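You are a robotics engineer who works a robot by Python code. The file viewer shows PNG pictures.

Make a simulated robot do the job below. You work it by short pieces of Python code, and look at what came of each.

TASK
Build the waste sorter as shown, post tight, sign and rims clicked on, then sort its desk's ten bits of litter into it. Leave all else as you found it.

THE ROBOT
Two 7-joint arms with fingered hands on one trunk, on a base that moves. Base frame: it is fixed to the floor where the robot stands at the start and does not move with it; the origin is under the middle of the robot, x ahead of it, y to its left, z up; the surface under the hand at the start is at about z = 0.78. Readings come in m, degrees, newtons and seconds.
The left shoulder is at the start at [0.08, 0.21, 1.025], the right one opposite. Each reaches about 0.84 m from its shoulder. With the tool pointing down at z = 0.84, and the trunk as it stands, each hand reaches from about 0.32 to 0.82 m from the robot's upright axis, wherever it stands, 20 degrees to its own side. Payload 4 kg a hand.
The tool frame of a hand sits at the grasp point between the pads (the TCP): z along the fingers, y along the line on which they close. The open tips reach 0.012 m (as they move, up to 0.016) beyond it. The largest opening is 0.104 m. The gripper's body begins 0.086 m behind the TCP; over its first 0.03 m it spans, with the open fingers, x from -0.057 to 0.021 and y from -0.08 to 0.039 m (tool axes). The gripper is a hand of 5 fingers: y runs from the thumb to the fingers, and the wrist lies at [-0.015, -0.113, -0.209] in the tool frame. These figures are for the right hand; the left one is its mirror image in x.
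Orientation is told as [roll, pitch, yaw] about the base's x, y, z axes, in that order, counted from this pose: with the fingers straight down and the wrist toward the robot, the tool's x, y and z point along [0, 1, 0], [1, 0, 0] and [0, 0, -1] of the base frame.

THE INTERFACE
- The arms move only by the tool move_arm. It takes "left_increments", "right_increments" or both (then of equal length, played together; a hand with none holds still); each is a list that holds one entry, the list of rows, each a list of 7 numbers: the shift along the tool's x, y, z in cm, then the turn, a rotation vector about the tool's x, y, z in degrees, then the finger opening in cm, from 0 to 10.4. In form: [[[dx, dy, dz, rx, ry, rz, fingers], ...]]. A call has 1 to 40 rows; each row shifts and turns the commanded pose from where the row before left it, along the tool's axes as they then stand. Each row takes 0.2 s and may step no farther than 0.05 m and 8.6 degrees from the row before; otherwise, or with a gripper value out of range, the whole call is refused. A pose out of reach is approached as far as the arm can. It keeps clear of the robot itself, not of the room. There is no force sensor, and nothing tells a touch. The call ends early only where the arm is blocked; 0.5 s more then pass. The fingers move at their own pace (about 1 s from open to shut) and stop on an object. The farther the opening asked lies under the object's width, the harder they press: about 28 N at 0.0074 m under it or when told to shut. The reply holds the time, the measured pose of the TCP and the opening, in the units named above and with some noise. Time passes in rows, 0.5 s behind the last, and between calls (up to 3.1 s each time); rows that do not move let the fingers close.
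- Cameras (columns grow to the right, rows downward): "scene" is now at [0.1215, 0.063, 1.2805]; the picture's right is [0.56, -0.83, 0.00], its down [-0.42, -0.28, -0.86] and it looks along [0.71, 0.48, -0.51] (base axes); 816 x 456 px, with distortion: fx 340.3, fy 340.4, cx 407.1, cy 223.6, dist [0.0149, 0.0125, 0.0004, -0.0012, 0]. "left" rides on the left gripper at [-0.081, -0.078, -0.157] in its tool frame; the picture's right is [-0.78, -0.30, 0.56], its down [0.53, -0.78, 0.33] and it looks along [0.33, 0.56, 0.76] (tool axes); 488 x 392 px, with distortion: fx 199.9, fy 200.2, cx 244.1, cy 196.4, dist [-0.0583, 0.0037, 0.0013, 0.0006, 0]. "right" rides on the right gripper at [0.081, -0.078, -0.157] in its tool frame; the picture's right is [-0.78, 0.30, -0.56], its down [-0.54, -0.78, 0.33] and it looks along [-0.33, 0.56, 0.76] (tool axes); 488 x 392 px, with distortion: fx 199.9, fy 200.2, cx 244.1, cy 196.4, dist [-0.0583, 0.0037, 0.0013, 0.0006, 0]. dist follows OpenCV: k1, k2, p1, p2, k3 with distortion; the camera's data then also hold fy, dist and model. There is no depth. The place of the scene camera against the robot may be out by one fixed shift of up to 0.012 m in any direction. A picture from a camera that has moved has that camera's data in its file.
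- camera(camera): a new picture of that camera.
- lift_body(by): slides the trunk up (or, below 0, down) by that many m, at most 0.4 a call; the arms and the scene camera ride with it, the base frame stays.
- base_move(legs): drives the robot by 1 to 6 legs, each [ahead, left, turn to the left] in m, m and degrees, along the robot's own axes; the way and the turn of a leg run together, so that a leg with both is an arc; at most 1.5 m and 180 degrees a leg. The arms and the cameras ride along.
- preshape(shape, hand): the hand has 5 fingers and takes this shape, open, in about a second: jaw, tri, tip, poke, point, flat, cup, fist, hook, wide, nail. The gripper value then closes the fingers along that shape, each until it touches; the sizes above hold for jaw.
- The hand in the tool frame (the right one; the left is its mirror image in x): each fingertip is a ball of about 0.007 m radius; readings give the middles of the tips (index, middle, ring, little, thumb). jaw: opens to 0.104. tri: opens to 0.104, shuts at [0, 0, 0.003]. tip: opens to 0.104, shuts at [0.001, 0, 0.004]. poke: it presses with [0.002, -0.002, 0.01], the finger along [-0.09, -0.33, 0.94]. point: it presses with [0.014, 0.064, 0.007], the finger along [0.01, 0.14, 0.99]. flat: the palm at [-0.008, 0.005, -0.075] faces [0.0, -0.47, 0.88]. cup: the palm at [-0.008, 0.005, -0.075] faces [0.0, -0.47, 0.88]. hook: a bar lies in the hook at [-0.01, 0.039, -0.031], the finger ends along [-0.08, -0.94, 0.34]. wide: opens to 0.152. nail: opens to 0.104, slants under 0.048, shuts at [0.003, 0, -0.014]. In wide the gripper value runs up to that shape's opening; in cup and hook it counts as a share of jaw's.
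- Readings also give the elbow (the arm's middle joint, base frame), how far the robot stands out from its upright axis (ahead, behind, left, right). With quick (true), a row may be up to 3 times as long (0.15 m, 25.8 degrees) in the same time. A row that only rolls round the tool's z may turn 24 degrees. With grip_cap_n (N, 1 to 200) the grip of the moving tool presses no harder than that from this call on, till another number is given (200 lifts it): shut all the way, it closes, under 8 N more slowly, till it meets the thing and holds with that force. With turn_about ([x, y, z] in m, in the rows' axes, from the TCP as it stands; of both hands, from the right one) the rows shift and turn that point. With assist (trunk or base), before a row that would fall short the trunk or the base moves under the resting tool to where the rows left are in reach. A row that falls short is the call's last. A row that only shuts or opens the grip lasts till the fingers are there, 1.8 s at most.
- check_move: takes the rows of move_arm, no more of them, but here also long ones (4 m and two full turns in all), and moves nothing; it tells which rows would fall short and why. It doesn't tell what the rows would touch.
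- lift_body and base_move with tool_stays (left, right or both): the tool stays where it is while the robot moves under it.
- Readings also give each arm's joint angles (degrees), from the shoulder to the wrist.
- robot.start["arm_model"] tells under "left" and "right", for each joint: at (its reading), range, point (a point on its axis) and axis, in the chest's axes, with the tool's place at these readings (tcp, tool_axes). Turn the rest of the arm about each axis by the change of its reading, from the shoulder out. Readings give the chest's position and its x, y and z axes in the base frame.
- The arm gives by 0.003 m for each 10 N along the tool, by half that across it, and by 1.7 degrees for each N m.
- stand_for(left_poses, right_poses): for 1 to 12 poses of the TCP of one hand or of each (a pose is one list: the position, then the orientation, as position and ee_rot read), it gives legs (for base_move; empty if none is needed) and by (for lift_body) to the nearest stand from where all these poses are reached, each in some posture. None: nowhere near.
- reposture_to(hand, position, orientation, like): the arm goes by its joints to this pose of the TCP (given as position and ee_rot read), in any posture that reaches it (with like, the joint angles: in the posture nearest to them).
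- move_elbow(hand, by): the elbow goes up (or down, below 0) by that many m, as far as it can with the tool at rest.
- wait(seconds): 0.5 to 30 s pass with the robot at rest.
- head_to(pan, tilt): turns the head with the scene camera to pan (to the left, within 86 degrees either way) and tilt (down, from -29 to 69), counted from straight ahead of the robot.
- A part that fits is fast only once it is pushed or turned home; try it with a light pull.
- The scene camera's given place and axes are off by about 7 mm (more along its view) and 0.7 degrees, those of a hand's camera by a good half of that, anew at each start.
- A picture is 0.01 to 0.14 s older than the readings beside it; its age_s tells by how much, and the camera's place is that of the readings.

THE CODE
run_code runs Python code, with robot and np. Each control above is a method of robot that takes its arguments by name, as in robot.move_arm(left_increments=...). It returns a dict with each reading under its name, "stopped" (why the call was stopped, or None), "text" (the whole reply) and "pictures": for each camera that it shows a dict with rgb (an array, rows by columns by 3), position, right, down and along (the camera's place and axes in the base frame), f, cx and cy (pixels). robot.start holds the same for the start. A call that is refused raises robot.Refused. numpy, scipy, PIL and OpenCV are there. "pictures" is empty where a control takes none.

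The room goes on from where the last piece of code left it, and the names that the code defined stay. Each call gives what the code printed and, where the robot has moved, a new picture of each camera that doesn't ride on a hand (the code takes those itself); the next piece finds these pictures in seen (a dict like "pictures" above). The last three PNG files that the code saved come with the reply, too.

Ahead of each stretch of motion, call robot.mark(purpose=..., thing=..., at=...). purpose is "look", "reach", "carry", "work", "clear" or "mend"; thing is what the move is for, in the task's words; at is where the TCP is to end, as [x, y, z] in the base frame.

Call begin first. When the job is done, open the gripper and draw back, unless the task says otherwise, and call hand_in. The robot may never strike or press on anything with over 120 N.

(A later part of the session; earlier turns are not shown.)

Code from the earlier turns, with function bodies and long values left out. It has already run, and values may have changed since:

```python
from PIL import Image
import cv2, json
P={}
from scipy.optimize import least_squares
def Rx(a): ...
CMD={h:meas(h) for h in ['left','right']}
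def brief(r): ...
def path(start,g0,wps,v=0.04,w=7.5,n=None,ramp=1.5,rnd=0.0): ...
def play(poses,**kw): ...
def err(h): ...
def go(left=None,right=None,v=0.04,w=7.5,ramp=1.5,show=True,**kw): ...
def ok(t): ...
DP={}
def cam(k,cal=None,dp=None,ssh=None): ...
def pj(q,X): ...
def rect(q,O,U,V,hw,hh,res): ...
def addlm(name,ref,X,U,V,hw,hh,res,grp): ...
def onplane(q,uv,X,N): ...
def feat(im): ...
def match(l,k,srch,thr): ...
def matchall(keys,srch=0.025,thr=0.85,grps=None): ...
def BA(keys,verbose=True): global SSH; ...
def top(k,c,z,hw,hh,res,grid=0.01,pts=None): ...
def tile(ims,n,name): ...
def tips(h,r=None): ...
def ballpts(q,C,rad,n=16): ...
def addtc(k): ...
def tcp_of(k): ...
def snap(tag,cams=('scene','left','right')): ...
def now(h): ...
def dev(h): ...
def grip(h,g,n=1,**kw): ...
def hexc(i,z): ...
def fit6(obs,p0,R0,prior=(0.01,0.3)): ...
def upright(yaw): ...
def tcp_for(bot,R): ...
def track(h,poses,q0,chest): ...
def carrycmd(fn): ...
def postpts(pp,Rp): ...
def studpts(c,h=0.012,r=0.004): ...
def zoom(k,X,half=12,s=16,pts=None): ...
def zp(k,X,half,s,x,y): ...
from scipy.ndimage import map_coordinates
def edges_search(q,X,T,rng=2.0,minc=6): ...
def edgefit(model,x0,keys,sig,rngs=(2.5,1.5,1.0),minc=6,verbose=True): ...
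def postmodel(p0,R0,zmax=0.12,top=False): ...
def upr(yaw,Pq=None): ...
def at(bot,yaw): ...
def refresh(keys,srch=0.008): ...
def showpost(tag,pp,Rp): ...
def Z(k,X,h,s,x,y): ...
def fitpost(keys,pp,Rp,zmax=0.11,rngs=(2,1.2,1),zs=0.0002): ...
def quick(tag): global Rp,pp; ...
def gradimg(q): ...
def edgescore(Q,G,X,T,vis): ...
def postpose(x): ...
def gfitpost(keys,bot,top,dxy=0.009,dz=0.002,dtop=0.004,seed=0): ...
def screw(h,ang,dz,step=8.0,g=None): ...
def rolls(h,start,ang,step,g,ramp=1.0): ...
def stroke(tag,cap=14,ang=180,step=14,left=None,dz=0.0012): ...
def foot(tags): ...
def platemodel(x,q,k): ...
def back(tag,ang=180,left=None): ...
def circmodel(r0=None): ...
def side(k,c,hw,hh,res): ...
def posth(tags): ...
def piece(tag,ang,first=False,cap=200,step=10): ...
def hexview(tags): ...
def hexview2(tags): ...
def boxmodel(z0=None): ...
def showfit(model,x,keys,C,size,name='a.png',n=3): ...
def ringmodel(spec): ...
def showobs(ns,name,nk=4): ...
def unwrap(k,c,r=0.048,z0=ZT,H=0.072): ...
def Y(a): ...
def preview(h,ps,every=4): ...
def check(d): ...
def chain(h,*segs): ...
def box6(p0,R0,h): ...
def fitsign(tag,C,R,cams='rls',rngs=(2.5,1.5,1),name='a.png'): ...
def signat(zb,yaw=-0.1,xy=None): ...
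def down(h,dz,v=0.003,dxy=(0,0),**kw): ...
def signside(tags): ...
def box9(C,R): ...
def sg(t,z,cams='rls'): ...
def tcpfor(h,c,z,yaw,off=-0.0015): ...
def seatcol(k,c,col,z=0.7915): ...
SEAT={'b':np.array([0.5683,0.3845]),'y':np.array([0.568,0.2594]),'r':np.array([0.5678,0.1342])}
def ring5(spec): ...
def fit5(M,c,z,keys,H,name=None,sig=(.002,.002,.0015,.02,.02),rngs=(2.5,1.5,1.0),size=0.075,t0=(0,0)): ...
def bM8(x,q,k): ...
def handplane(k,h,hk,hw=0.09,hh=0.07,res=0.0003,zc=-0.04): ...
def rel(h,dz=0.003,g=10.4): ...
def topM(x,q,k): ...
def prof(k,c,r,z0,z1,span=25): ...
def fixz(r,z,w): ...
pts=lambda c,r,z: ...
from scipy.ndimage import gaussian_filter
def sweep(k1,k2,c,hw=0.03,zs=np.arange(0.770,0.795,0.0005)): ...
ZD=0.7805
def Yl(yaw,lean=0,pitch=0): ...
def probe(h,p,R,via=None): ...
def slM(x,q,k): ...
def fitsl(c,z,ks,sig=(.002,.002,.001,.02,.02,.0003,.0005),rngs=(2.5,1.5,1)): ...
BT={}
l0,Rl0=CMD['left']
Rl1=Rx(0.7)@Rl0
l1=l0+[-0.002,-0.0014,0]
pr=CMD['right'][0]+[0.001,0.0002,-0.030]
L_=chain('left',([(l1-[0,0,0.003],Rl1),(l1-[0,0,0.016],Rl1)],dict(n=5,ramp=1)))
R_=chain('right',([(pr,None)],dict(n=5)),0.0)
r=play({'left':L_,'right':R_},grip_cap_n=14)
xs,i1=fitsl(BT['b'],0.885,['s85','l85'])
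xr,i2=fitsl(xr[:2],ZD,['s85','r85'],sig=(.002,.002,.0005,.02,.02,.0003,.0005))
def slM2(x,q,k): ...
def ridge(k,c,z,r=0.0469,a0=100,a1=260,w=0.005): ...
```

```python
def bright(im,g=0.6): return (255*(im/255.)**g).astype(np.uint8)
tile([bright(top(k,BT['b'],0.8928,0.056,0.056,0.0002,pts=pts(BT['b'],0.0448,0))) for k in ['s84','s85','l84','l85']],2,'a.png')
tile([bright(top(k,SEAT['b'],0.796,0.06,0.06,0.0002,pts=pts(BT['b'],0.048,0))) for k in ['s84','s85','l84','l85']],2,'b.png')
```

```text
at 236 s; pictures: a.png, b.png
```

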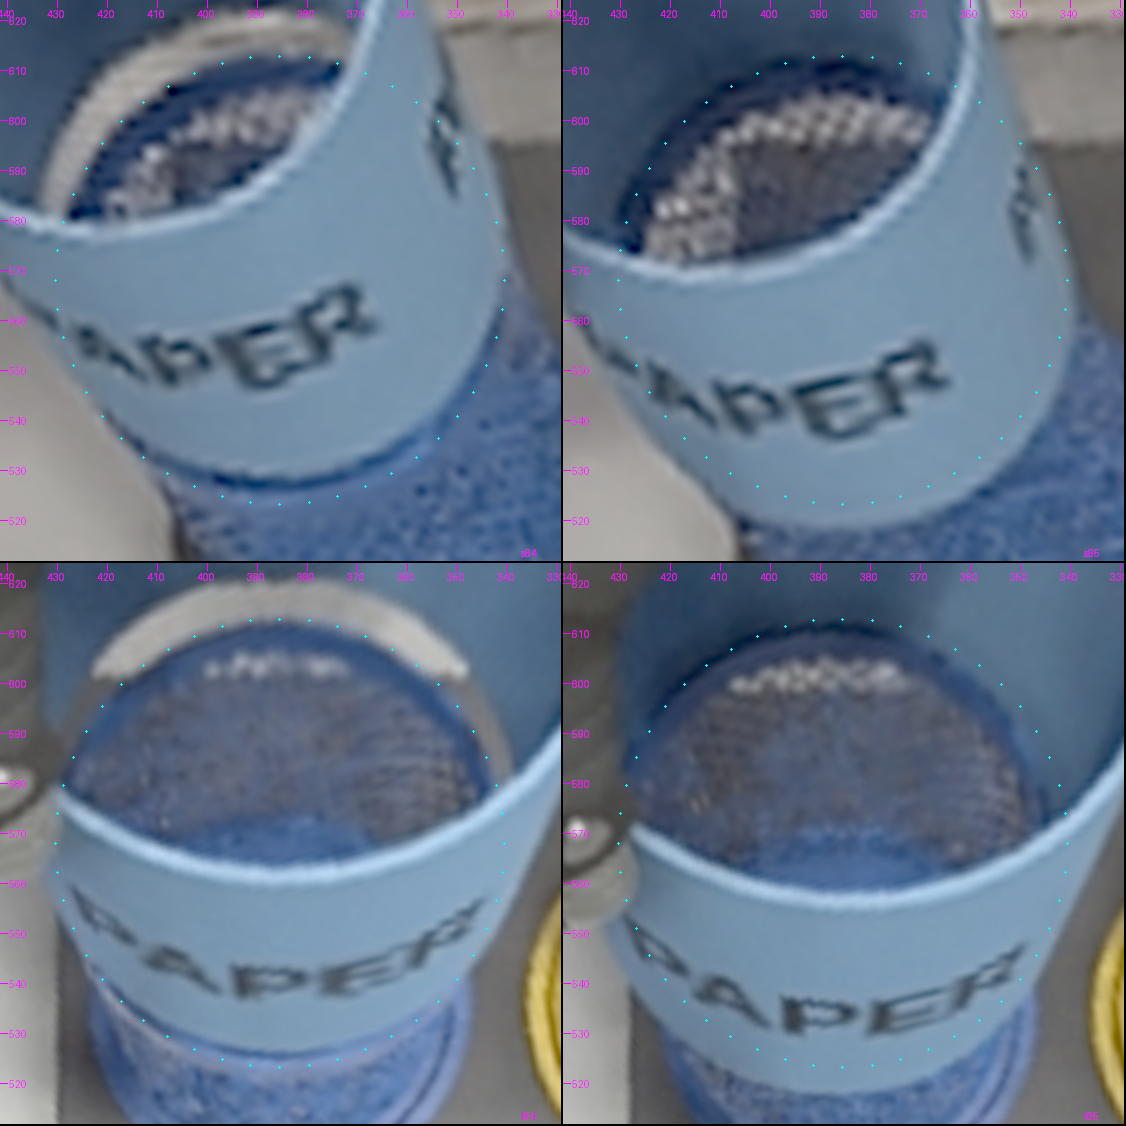

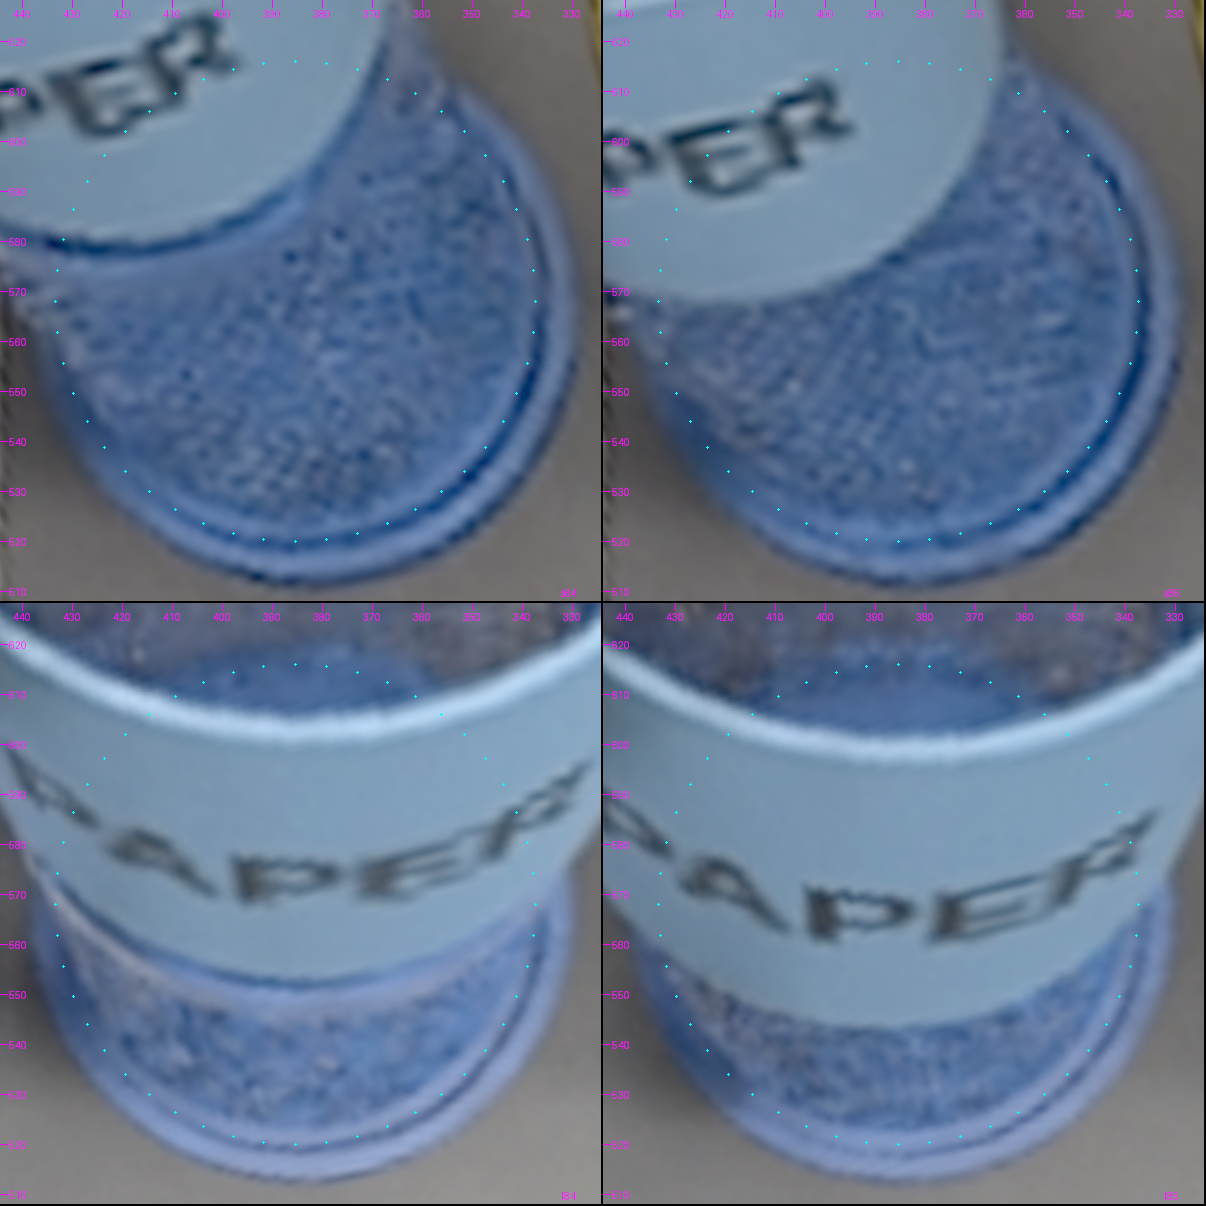

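```python
def cylpts(a0=150,a1=250,H=0.0743,r=0.0477):
    A=np.radians(np.arange(a0,a1,1.0));Z=np.arange(0.0,H+.0001,0.001)
    a,z=np.meshgrid(A,Z);X=np.c_[r*np.cos(a.ravel()),r*np.sin(a.ravel()),z.ravel()]
    a,rr=np.meshgrid(A,np.arange(r-0.004,r,0.0005));X2=np.c_[rr.ravel()*np.cos(a.ravel()),rr.ravel()*np.sin(a.ravel()),np.full(a.size,H)]
    return np.r_[X,X2,X2]
def track3(pose0,t0,t1,x0,cams='sl',ang=(150,250)):
    X=cylpts(*ang);R0=cv2.Rodrigues(np.array([-pose0[4],pose0[3],0.]))[0];W0=pose0[:3]+X@R0.T;x=np.array(x0,float)
    for sgm in(1.5,0.7):
        I={k:gaussian_filter(P[k]['rgb'].astype(float).mean(2),sgm) for c in cams for k in(c+t0,c+t1)};Q={k:cam(k) for k in I}
        def smp(k,W): uv=pj(Q[k],W);v=map_coordinates(I[k],[uv[:,1],uv[:,0]],order=1,mode='nearest');return (v-v.mean())/v.std()
        ref={c:smp(c+t0,W0) for c in cams}
        def f(x): W=x[:3]+X@cv2.Rodrigues(x[3:])[0].T;return np.concatenate([smp(c+t1,W)-ref[c] for c in cams])
        s=least_squares(lambda z:f(x+z*np.r_[[.001]*3,[.01]*3]),np.zeros(6),loss='soft_l1',f_scale=0.3,diff_step=None,jac='3-point');x=x+s.x*np.r_[[.001]*3,[.01]*3]
    R=cv2.Rodrigues(x[3:])[0];print('foot',x[:3].round(4),'tilt',np.degrees(R[:2,2]).round(2),'spin',round(np.degrees(x[5]),2),'top',(x[:3]+R[:,2]*.0743).round(4),'rms',s.fun.std().round(3));return x
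x84=np.array([0.5702,0.386,0.9005,0.0055,0.0184])
x85=track3(x84,'84','85',[0.566,0.387,0.888,0,0.04,0])
print(tcp_of('l84')[0]+DP['l84'][:3],tcp_of('l85')[0]+DP['l85'][:3])
```

```text
foot [0.5641 0.389  0.89  ] tilt [ 3.23 -2.26] spin -1.03 top [0.5683 0.386  0.9641] rms 0.34
[0.5696 0.3852 0.9743] [0.566  0.3837 0.9615]
at 236 s; pictures: none, as the robot has not moved
```

```python
r0=CMD['right'][0].copy();pr=np.array([0.5666,0.137,r0[2]+0.1205])
WR=[(r0+[-0.006,0.001,0.03],None),(np.array([0.70,-0.05,r0[2]+0.11]),None),(np.array([0.595,0.06,r0[2]+0.138]),None),(pr+[0.002,-0.012,0.012],None),(pr,None)]
R_=path(CMD['right'],0.0,WR,v=0.035,ramp=2)
if check({'right':R_}):
    robot.mark(purpose='carry',thing='red sleeve',at=list(pr))
    r=play({'right':R_});brief(r);print(r['left_fingertips'],r['right_fingertips'])
    snap('86');refresh(['s86','l86','r86']);print(dev('left'),dev('right'))
    tile([P['l86']['rgb'],P['r86']['rgb']],2,'a.png')
    Image.fromarray(bright(side('r86',(0.567,0.387,0.895),0.065,0.05,0.00012))).save('b.png')
```

```text
16 every row is in reach
t 239.3 stopped None | base [0.122, 0.1818, -0.4] chest z 1.2047
  left [0.5665, 0.3835, 0.9608] [0.7, 1.1, -48.2] open 0.0862 tri q [68.4, 57.2, -73.3, 111.1, -108.4, 79.9, 164.7] elb [0.2808, 0.63, 1.0403]
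  right [0.5666, 0.1354, 0.9683] [-22.1, 0.2, 49.7] open 0.0932 tri q [33.6, 70.5, -87.8, 119.4, 37.4, -79.6, 26.0] elb [0.4289, -0.1999, 1.1036]
  * right joints allow a turn about the tool's z of [50.0, -210.0]
[[-0.0092, 0.0499, 0.004], [0.0094, 0.0526, 0.0043], [0.025, -0.0037, -0.0656], [0.0366, -0.0064, -0.0705], [-0.0001, -0.0498, 0.0023]] [[0.0094, 0.0515, 0.0044], [-0.0095, 0.0516, 0.0044], [-0.025, -0.0056, -0.0647], [-0.0376, -0.005, -0.0714], [0.0001, -0.0517, 0.0046]]
s86 20 [-0.   0.1 -0. ] [-0.01  0.   -0.01] | l86 6 [ 0.2 -0.4 -0.2] [-0.01  0.01 -0.02] | r86 10 [0.5 0.5 0.2] [-0.    0.01  0.03] | 
(array([-1.8, -2.2,  3.5]), array([ 0.53,  0.33, -0.08])) (array([ 0.4, -1.8,  0.2]), array([-0.16,  0.04, -0.29]))
at 239 s; pictures: scene, a.png, b.png
```

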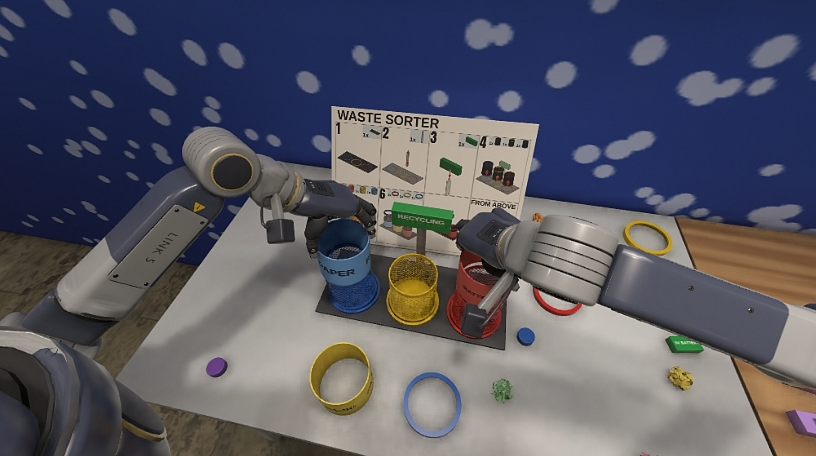

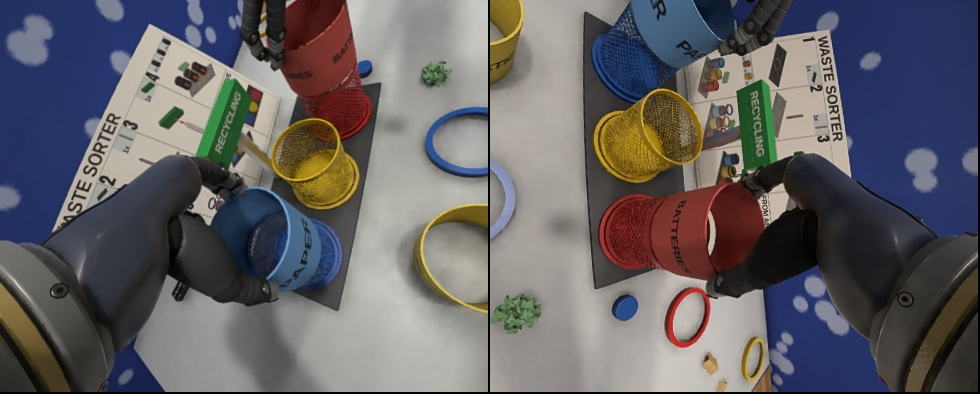

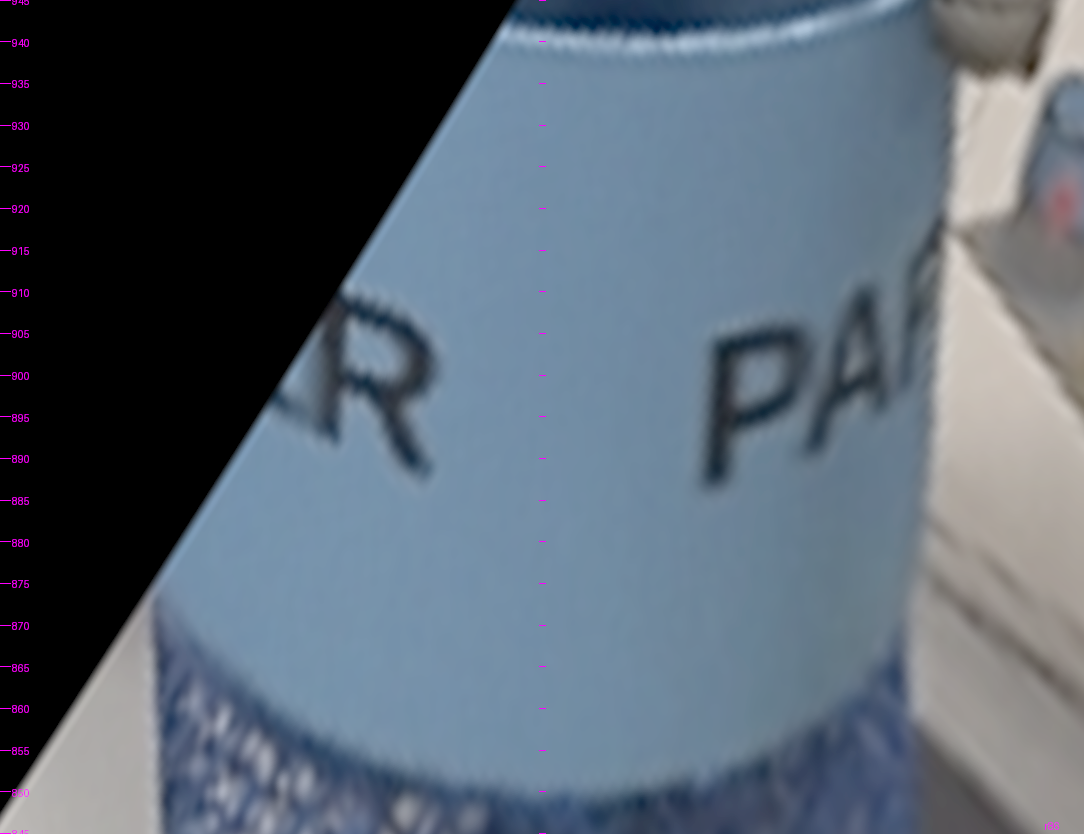

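```python
def tube(r,H,spec,sil=(0.08,0.92),rs=None):
    base=ring5(spec)
    def m(x,q,k):
        X,T,V=base(x,q,k);R=cv2.Rodrigues(np.array([-x[4],x[3],0.]))[0];C=np.array(x[:3]);c=R.T@(q['position']-C)
        d=np.linalg.norm(c[:2]);a0=np.arctan2(c[1],c[0]);da=np.arccos(min(1,r/d));Xs=[]
        for a in(a0-da,a0+da): Xs+=[[r*np.cos(a),r*np.sin(a),z] for z in np.linspace(sil[0]*H,sil[1]*H,14)]
        Xs=C+np.array(Xs)@R.T
        return np.r_[X,Xs],np.r_[T,np.tile(R[:,2],(28,1))],np.r_[V,np.ones(28,bool)]
    return m
slT=tube(0.0477,0.0743,[(0.0477,0.0743,'far'),(0.0477,0,'near')])
bkT=tube(0.0445,0.104,[(0.048,0.008,'near')][:0]+[(0.0448,0.104,'far')],sil=(0.15,0.7))
xs,i1=fit5(slT,(0.565,0.388),0.889,['s86','l86','r86'],0.0743,t0=(0.05,-0.03),size=0.068,sig=(.002,.002,.002,.03,.03))
xr,i2=fit5(slT,BT['r'],0.901,['s86','l86','r86'],0.0743,size=0.068,sig=(.002,.002,.002,.03,.03))
tile(i1+i2,3,'a.png')
ims=[Image.fromarray(bright(side('r86',(0.567,0.387,0.85),0.065,0.075,0.0002))),Image.fromarray(bright(side('l86',(0.568,0.134,0.89),0.065,0.075,0.0002)))]
tile([np.array(i) for i in ims],2,'b.png')
```

```text
fit [ 0.5652  0.3881  0.8894  0.0692 -0.0295] sd [0.0001 0.0001 0.0001 0.004  0.0027] {'s86': (64, 0.25), 'l86': (50, 0.13), 'r86': (39, 0.14)}
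  foot [0.5652 0.3881 0.8894] top [0.5703 0.3859] tilt deg [ 3.97 -1.69]
fit [ 0.5704  0.1324  0.8985 -0.0175  0.0109] sd [0.0002 0.0001 0.0002 0.0042 0.0033] {'s86': (59, 0.18), 'l86': (51, 0.3), 'r86': (51, 0.28)}
  foot [0.5704 0.1324 0.8985] top [0.5691 0.1332] tilt deg [-1.    0.63]
at 239 s; pictures: a.png, b.png
```

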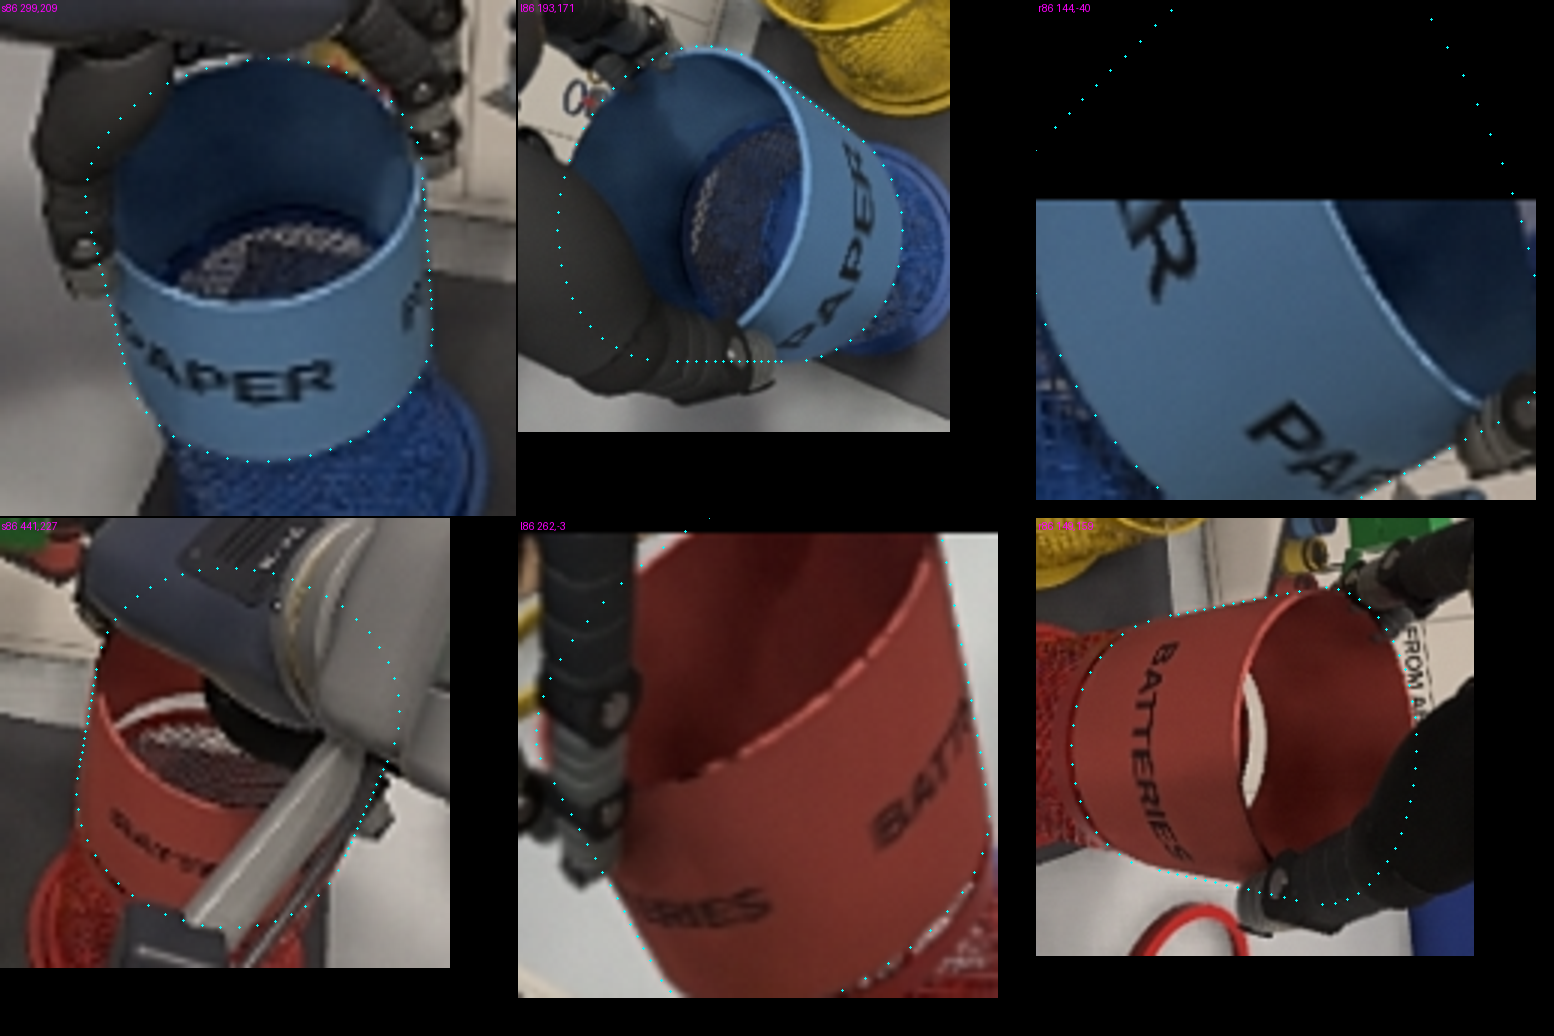

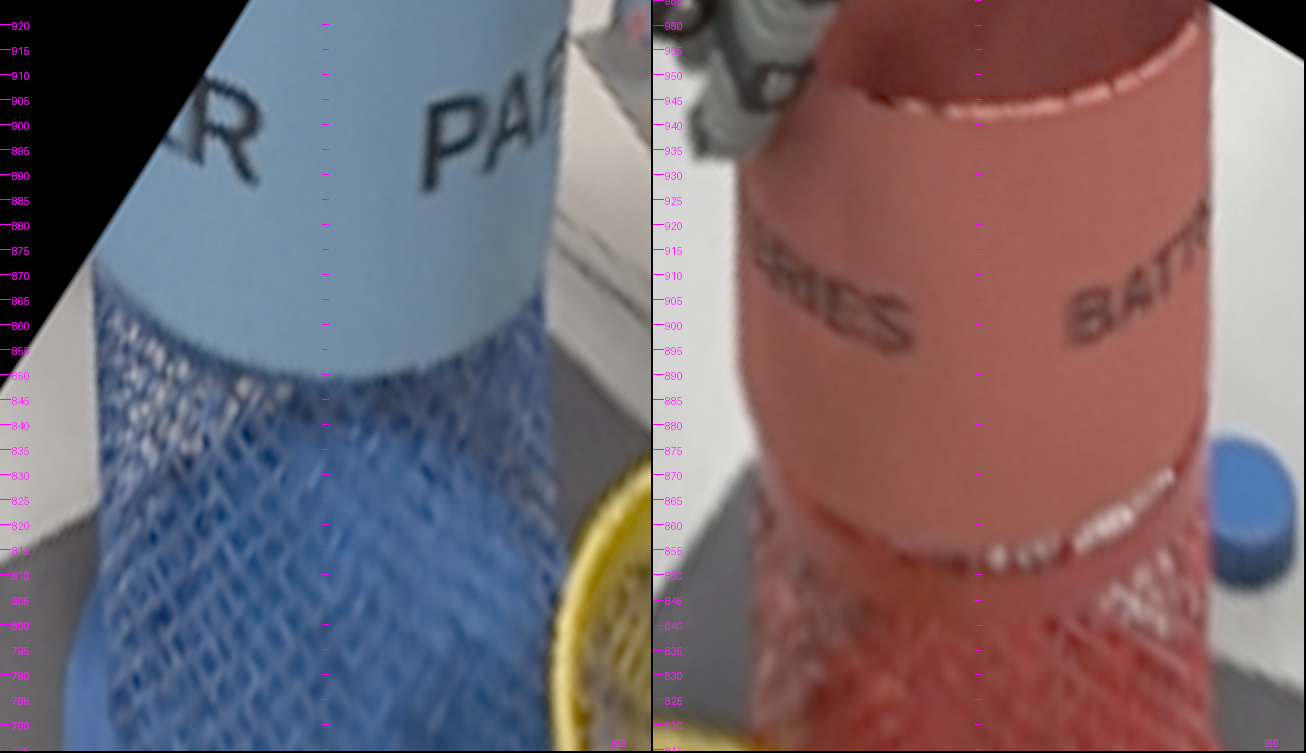

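```python
def tiltfix(t): return cv2.Rodrigues(-np.array([-t[1],t[0],0.]))[0]
def align(h,x,target,dz=0,gain=1.0):
    """command that sets the held part's foot x[:3] (tilt x[3:5]) upright over target"""
    p,R=CMD[h];Rf=tiltfix(np.array(x[3:5])*gain);pa=now(h)[0];foot=pa+Rf@(np.array(x[:3])-pa)
    return p+np.r_[np.array(target)-foot[:2],x[2]-foot[2]+dz],Rf@R
xb=edgefit(bkT,np.r_[BT['r'],0.7888,0,0],['s86','l86','r86','s84','l84'],(.001,.001,.0002,.0005,.0005));print(xb[:2])
pr,Rr=align('right',xr,(BT['r']+xb[:2])/2,dz=-0.002);print(pr-CMD['right'][0])
l0,Rl0=CMD['left'];pl=l0+[0,0,0.0125]
robot.mark(purpose='mend',thing='blue sleeve',at=list(pl))
go(left=[(pl,None)],right=[(pr,Rr)],v=0.005,ramp=1)
snap('87');refresh(['s87','l87','r87']);print(dev('left'),dev('right'))
xs,i1=fit5(slT,(0.566,0.387),0.8985,['s87','l87','r87'],0.0743,t0=(0.04,-0.02),size=0.068,sig=(.002,.002,.002,.03,.03))
xr,i2=fit5(slT,BT['r'],0.8965,['s87','l87','r87'],0.0743,size=0.068,sig=(.002,.002,.002,.03,.03))
tile(i1+i2,3,'a.png')
tile([bright(side('r87',(0.567,0.387,0.85),0.065,0.075,0.0002)),bright(side('l87',(0.568,0.134,0.87),0.065,0.075,0.0002))],2,'b.png')
```

```text
fit [ 0.5676  0.1339  0.7889 -0.      0.    ] sd [0.0001 0.0001 0.0001 0.0005 0.0005] {'s86': (46, 0.24), 'l86': (32, 0.37), 'r86': (39, 0.35), 's84': (51, 0.14), 'l84': (52, 0.12)}
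[0.5676 0.1339]
[-0.0014  0.0005 -0.0019]
t 241.2 stopped None rows 4 chest [0.1288, 0.183, 1.2048]
  left [0.5665, 0.3853, 0.9703] [0.6, 0.6, -48.1] open 0.0862 err mm [-1.3 -1.3 -0.2] deg [ 0.1 -0.  -0.1] q [  68.   58.  -72.  111. -107.   81.  165.] elb [0.2837, 0.6311, 1.044]
  right [0.5658, 0.1362, 0.967] [-20.9, 0.0, 49.9] open 0.0932 err mm [ 0.6 -1.3  0.4] deg [ 0.1 -0.2 -0.1] q [ 34.  70. -88. 120.  38. -79.  26.] elb [0.4278, -0.2066, 1.0994]
  * left joints allow a turn about the tool's z of [250.0, -30.0]
  * right joints allow a turn about the tool's z of [50.0, -210.0]
s87 20 [-0.1  0.1 -0. ] [-0.    0.01 -0.  ] | l87 6 [ 0.2  0.1 -0.6] [-0.02  0.05  0.04] | r87 11 [ 0.8  0.5 -0.7] [-0.04  0.04  0.07] | 
(array([-1.1, -2.2,  0.5]), array([ 0.15, -0.1 , -0.19])) (array([-0.6, -0.9,  2.1]), array([ 0.1 , -0.07, -0.34]))
fit [ 0.5667  0.3872  0.8986  0.0492 -0.0076] sd [0.0001 0.0001 0.0001 0.0041 0.0027] {'s87': (72, 0.25), 'l87': (52, 0.19), 'r87': (36, 0.26)}
  foot [0.5667 0.3872 0.8986] top [0.5703 0.3866] tilt deg [ 2.82 -0.43]
fit [ 0.5676  0.1345  0.896  -0.0036  0.0062] sd [0.0001 0.0001 0.0001 0.0035 0.003 ] {'s87': (48, 0.2), 'l87': (62, 0.22), 'r87': (53, 0.27)}
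  foot [0.5676 0.1345 0.896 ] top [0.5673 0.1349] tilt deg [-0.2   0.36]
at 241 s; pictures: scene, a.png, b.png
```

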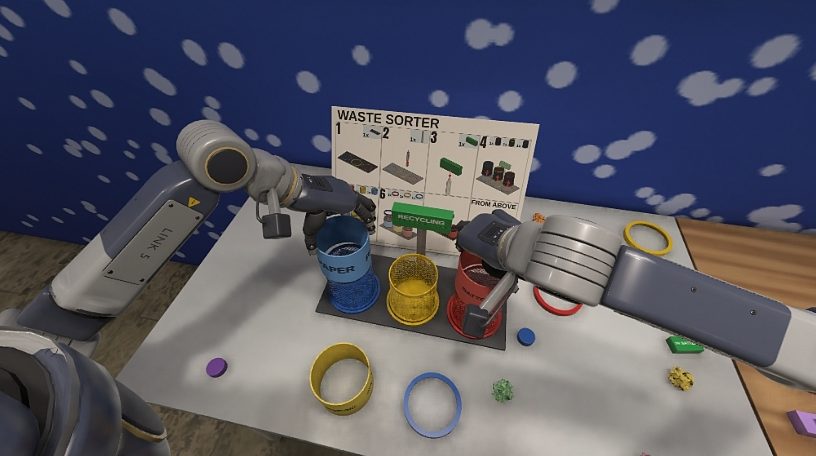

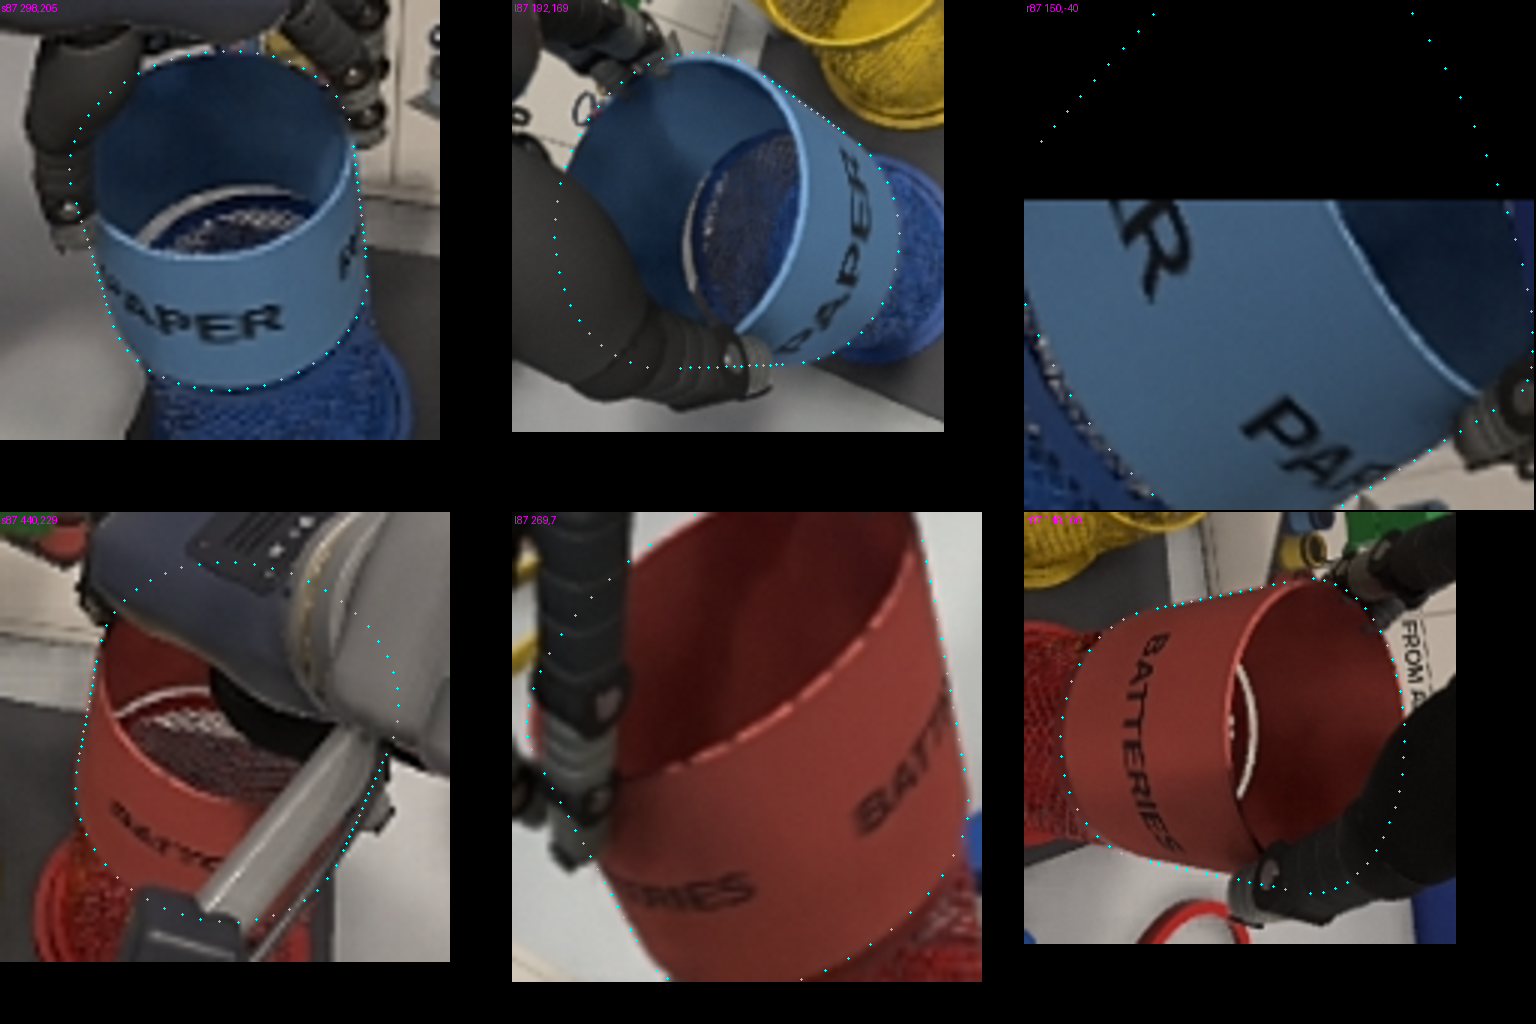

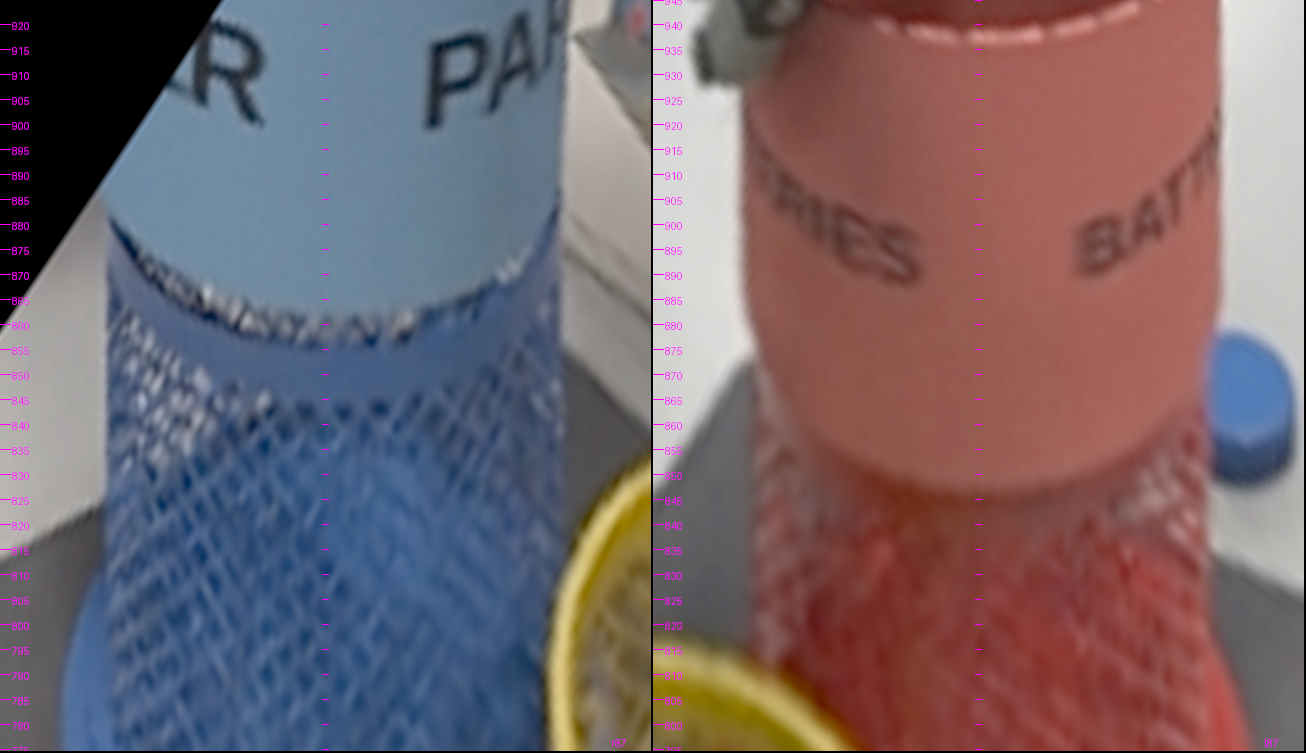

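```python
def bkfit(c,ks):
    spec={ 'own':[(0.0448,0.104,'far')], 'x':[(0.0448,0.104,'near'),(0.0448,0.094,'near')]}
    def M(x,q,k):
        X,T,V=tube(0.0448,0.104,[(0.0448,0.104,'far'),(0.0448,0.094,'near')],sil=(0.3,0.85))(np.r_[x[:2],0.7888+x[2],0,0],q,k);return X,T,V
    x=edgefit(M,np.r_[c,0],ks,(.001,.001,.0003),rngs=(1.5,1,1));ims=[]
    for k in ks:
        q=cam(k);X,T,V=M(x,q,k);C=np.r_[x[:2],0.87];d=np.linalg.norm(C-q['position']);half=int(.06/d*q['f']*1.1)+3
        ims.append(bright(zoom(k,C,half,max(1,int(260/half)),X[V])))
    return x,ims
xb,i1=bkfit(BT['b'],['s87','l87','r87']);xb2,i2=bkfit(BT['r'],['s87','l87','r87'])
tile([bright(top(k,xb[:2],0.8928,0.056,0.056,0.0002,pts=pts(xb[:2],0.0448,0))) for k in ['s87','l87','r87']]+[bright(top(k,xb2[:2],0.8928,0.056,0.056,0.0002,pts=pts(xb2[:2],0.0448,0))) for k in ['s87','l87','r87']],3,'a.png')
```

```text
fit [ 0.5678  0.3853 -0.0006] sd [0.0001 0.0001 0.0002] {'s87': (65, 0.24), 'l87': (58, 0.36), 'r87': (53, 0.25)}
fit [0.5677 0.1332 0.0006] sd [0.0001 0.0001 0.0002] {'s87': (55, 0.37), 'l87': (44, 0.24), 'r87': (57, 0.27)}
at 241 s; pictures: a.png
```

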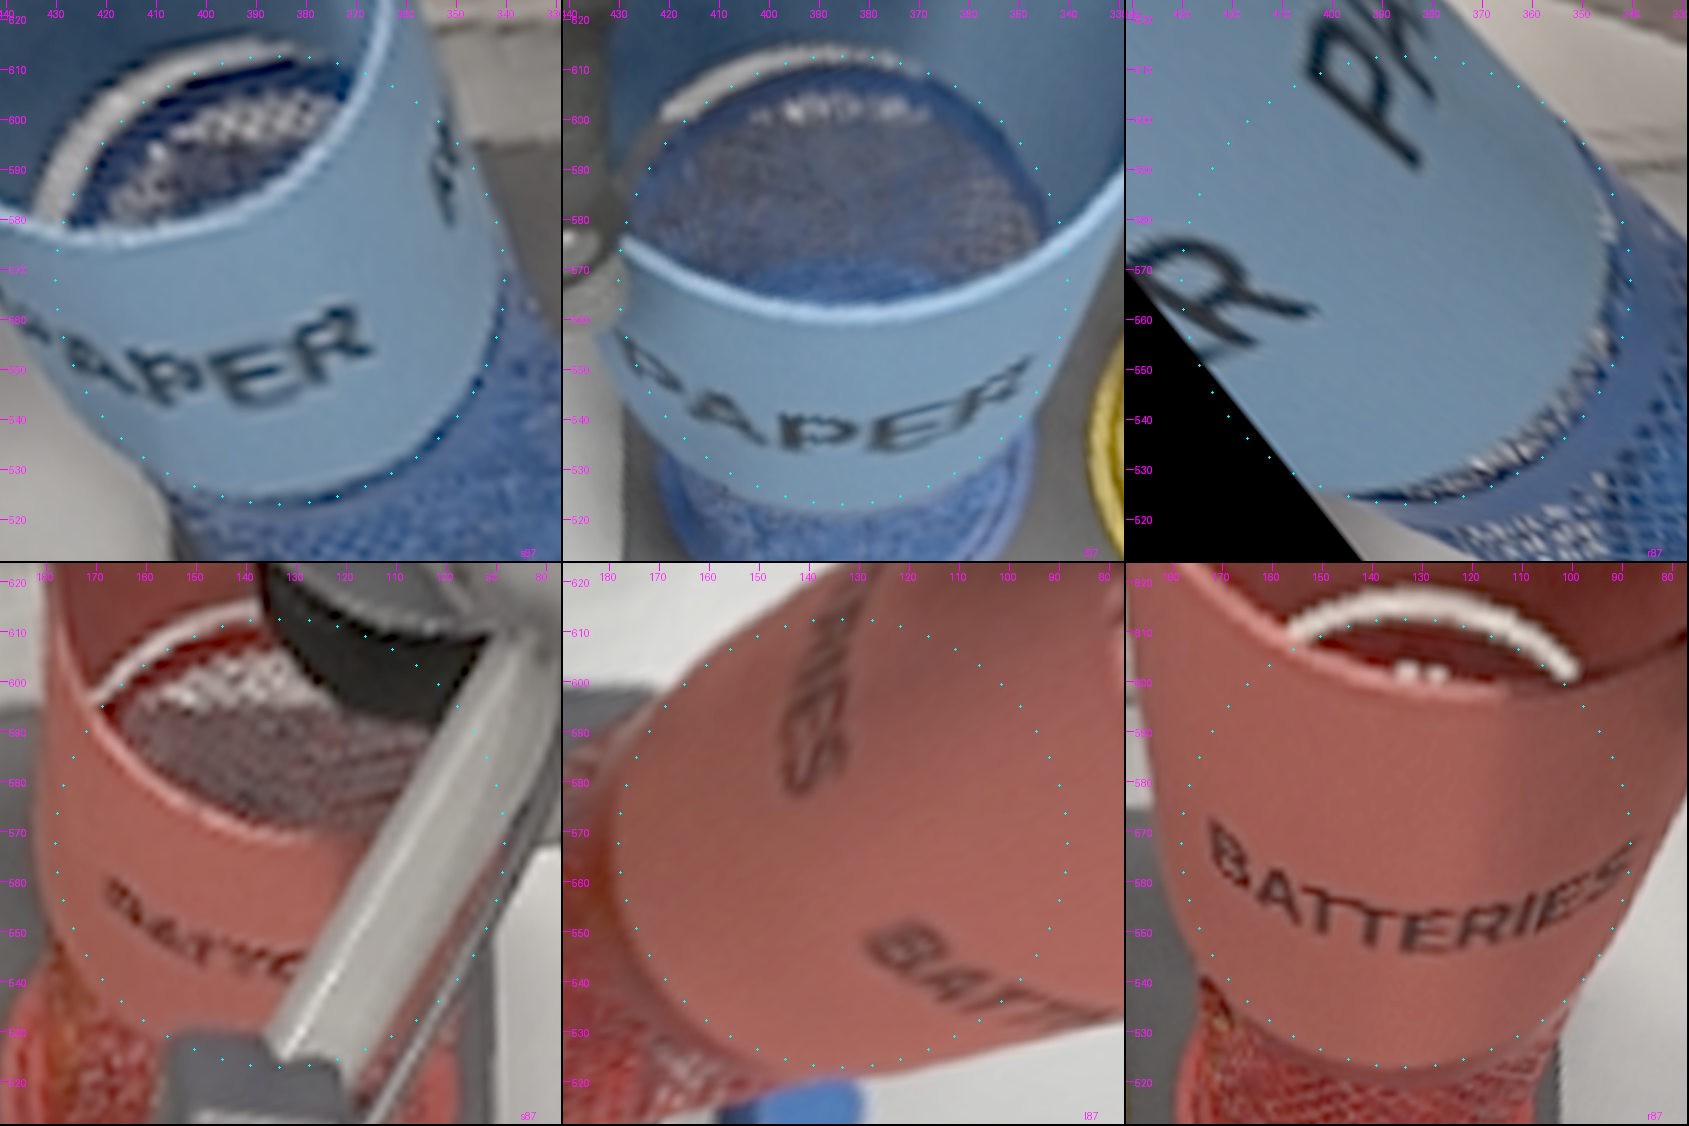

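```python
BT['b']=np.array([0.5679,0.3853]);BT['r']=np.array([0.5677,0.1333])
xs2=xs.copy();xs2[:2]=[0.5665,0.3873]
pl,Rl=align('left',xs2,BT['b'],dz=-0.0025,gain=0.9);pr,Rr=align('right',xr,BT['r']+[0,0.0002],gain=0.5)
print(pl-CMD['left'][0],pr-CMD['right'][0])
robot.mark(purpose='carry',thing='red sleeve and blue sleeve',at=list(pr-[0,0,0.01]))
L_=chain('left',([(pl,Rl)],dict(n=3)))
R_=[(pr,Rr,0.0),(pr-[0,0,0.001],Rr,0.0),(pr-[0,0,0.004],Rr,0.0),(pr-[0,0,0.007],Rr,0.0),(pr-[0,0,0.01],Rr,0.0)]
r=play({'left':L_,'right':R_});print(r['t'],r['left_position'],r['right_position'])
snap('88');refresh(['s88','l88','r88']);print(dev('left'),dev('right'))
xs,i1=fit5(slT,BT['b'],0.896,['s88','l88','r88'],0.0743,size=0.068,sig=(.002,.002,.002,.03,.03))
xr,i2=fit5(slT,BT['r'],0.886,['s88','l88','r88'],0.0743,size=0.068,sig=(.002,.002,.002,.03,.03))
def sv(k,c,z=0.875,hh=0.05):
    im=bright(side(k,(c[0],c[1],z),0.06,hh,0.0002));return im
tile([sv('r88',BT['b']),sv('l88',BT['r']),sv('l88',BT['b'],0.86),sv('s88',BT['b'],0.86)],2,'b.png')
```

```text
[-0.0018 -0.0015 -0.0025] [ 0.0002 -0.0012  0.    ]
242.9 [0.5654, 0.383, 0.9681] [0.5651, 0.1374, 0.9605]
s88 20 [-0.1  0.1 -0. ] [-0. -0. -0.] | l88 6 [ 0.1  0.4 -0.5] [0.01 0.03 0.05] | r88 10 [ 0.4 -0.4 -0.3] [ 0.01  0.05 -0.04] | 
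(array([-1.3, -2.6,  0.5]), array([ 0.13, -0.04, -0.1 ])) (array([-0.6,  2. ,  4.1]), array([-0.38, -0.13, -0.27]))
fit [ 0.5691  0.3871  0.8969 -0.0037 -0.0231] sd [0.0002 0.0001 0.0001 0.0046 0.0032] {'s88': (61, 0.34), 'l88': (43, 0.24), 'r88': (40, 0.28)}
  foot [0.5691 0.3871 0.8969] top [0.5689 0.3854] tilt deg [-0.21 -1.33]
fit [0.5673 0.1326 0.8902 0.005  0.0295] sd [0.0001 0.0001 0.0001 0.0035 0.0031] {'s88': (52, 0.2), 'l88': (64, 0.22), 'r88': (50, 0.21)}
  foot [0.5673 0.1326 0.8902] top [0.5676 0.1348] tilt deg [0.29 1.69]
at 243 s; pictures: scene, b.png
```

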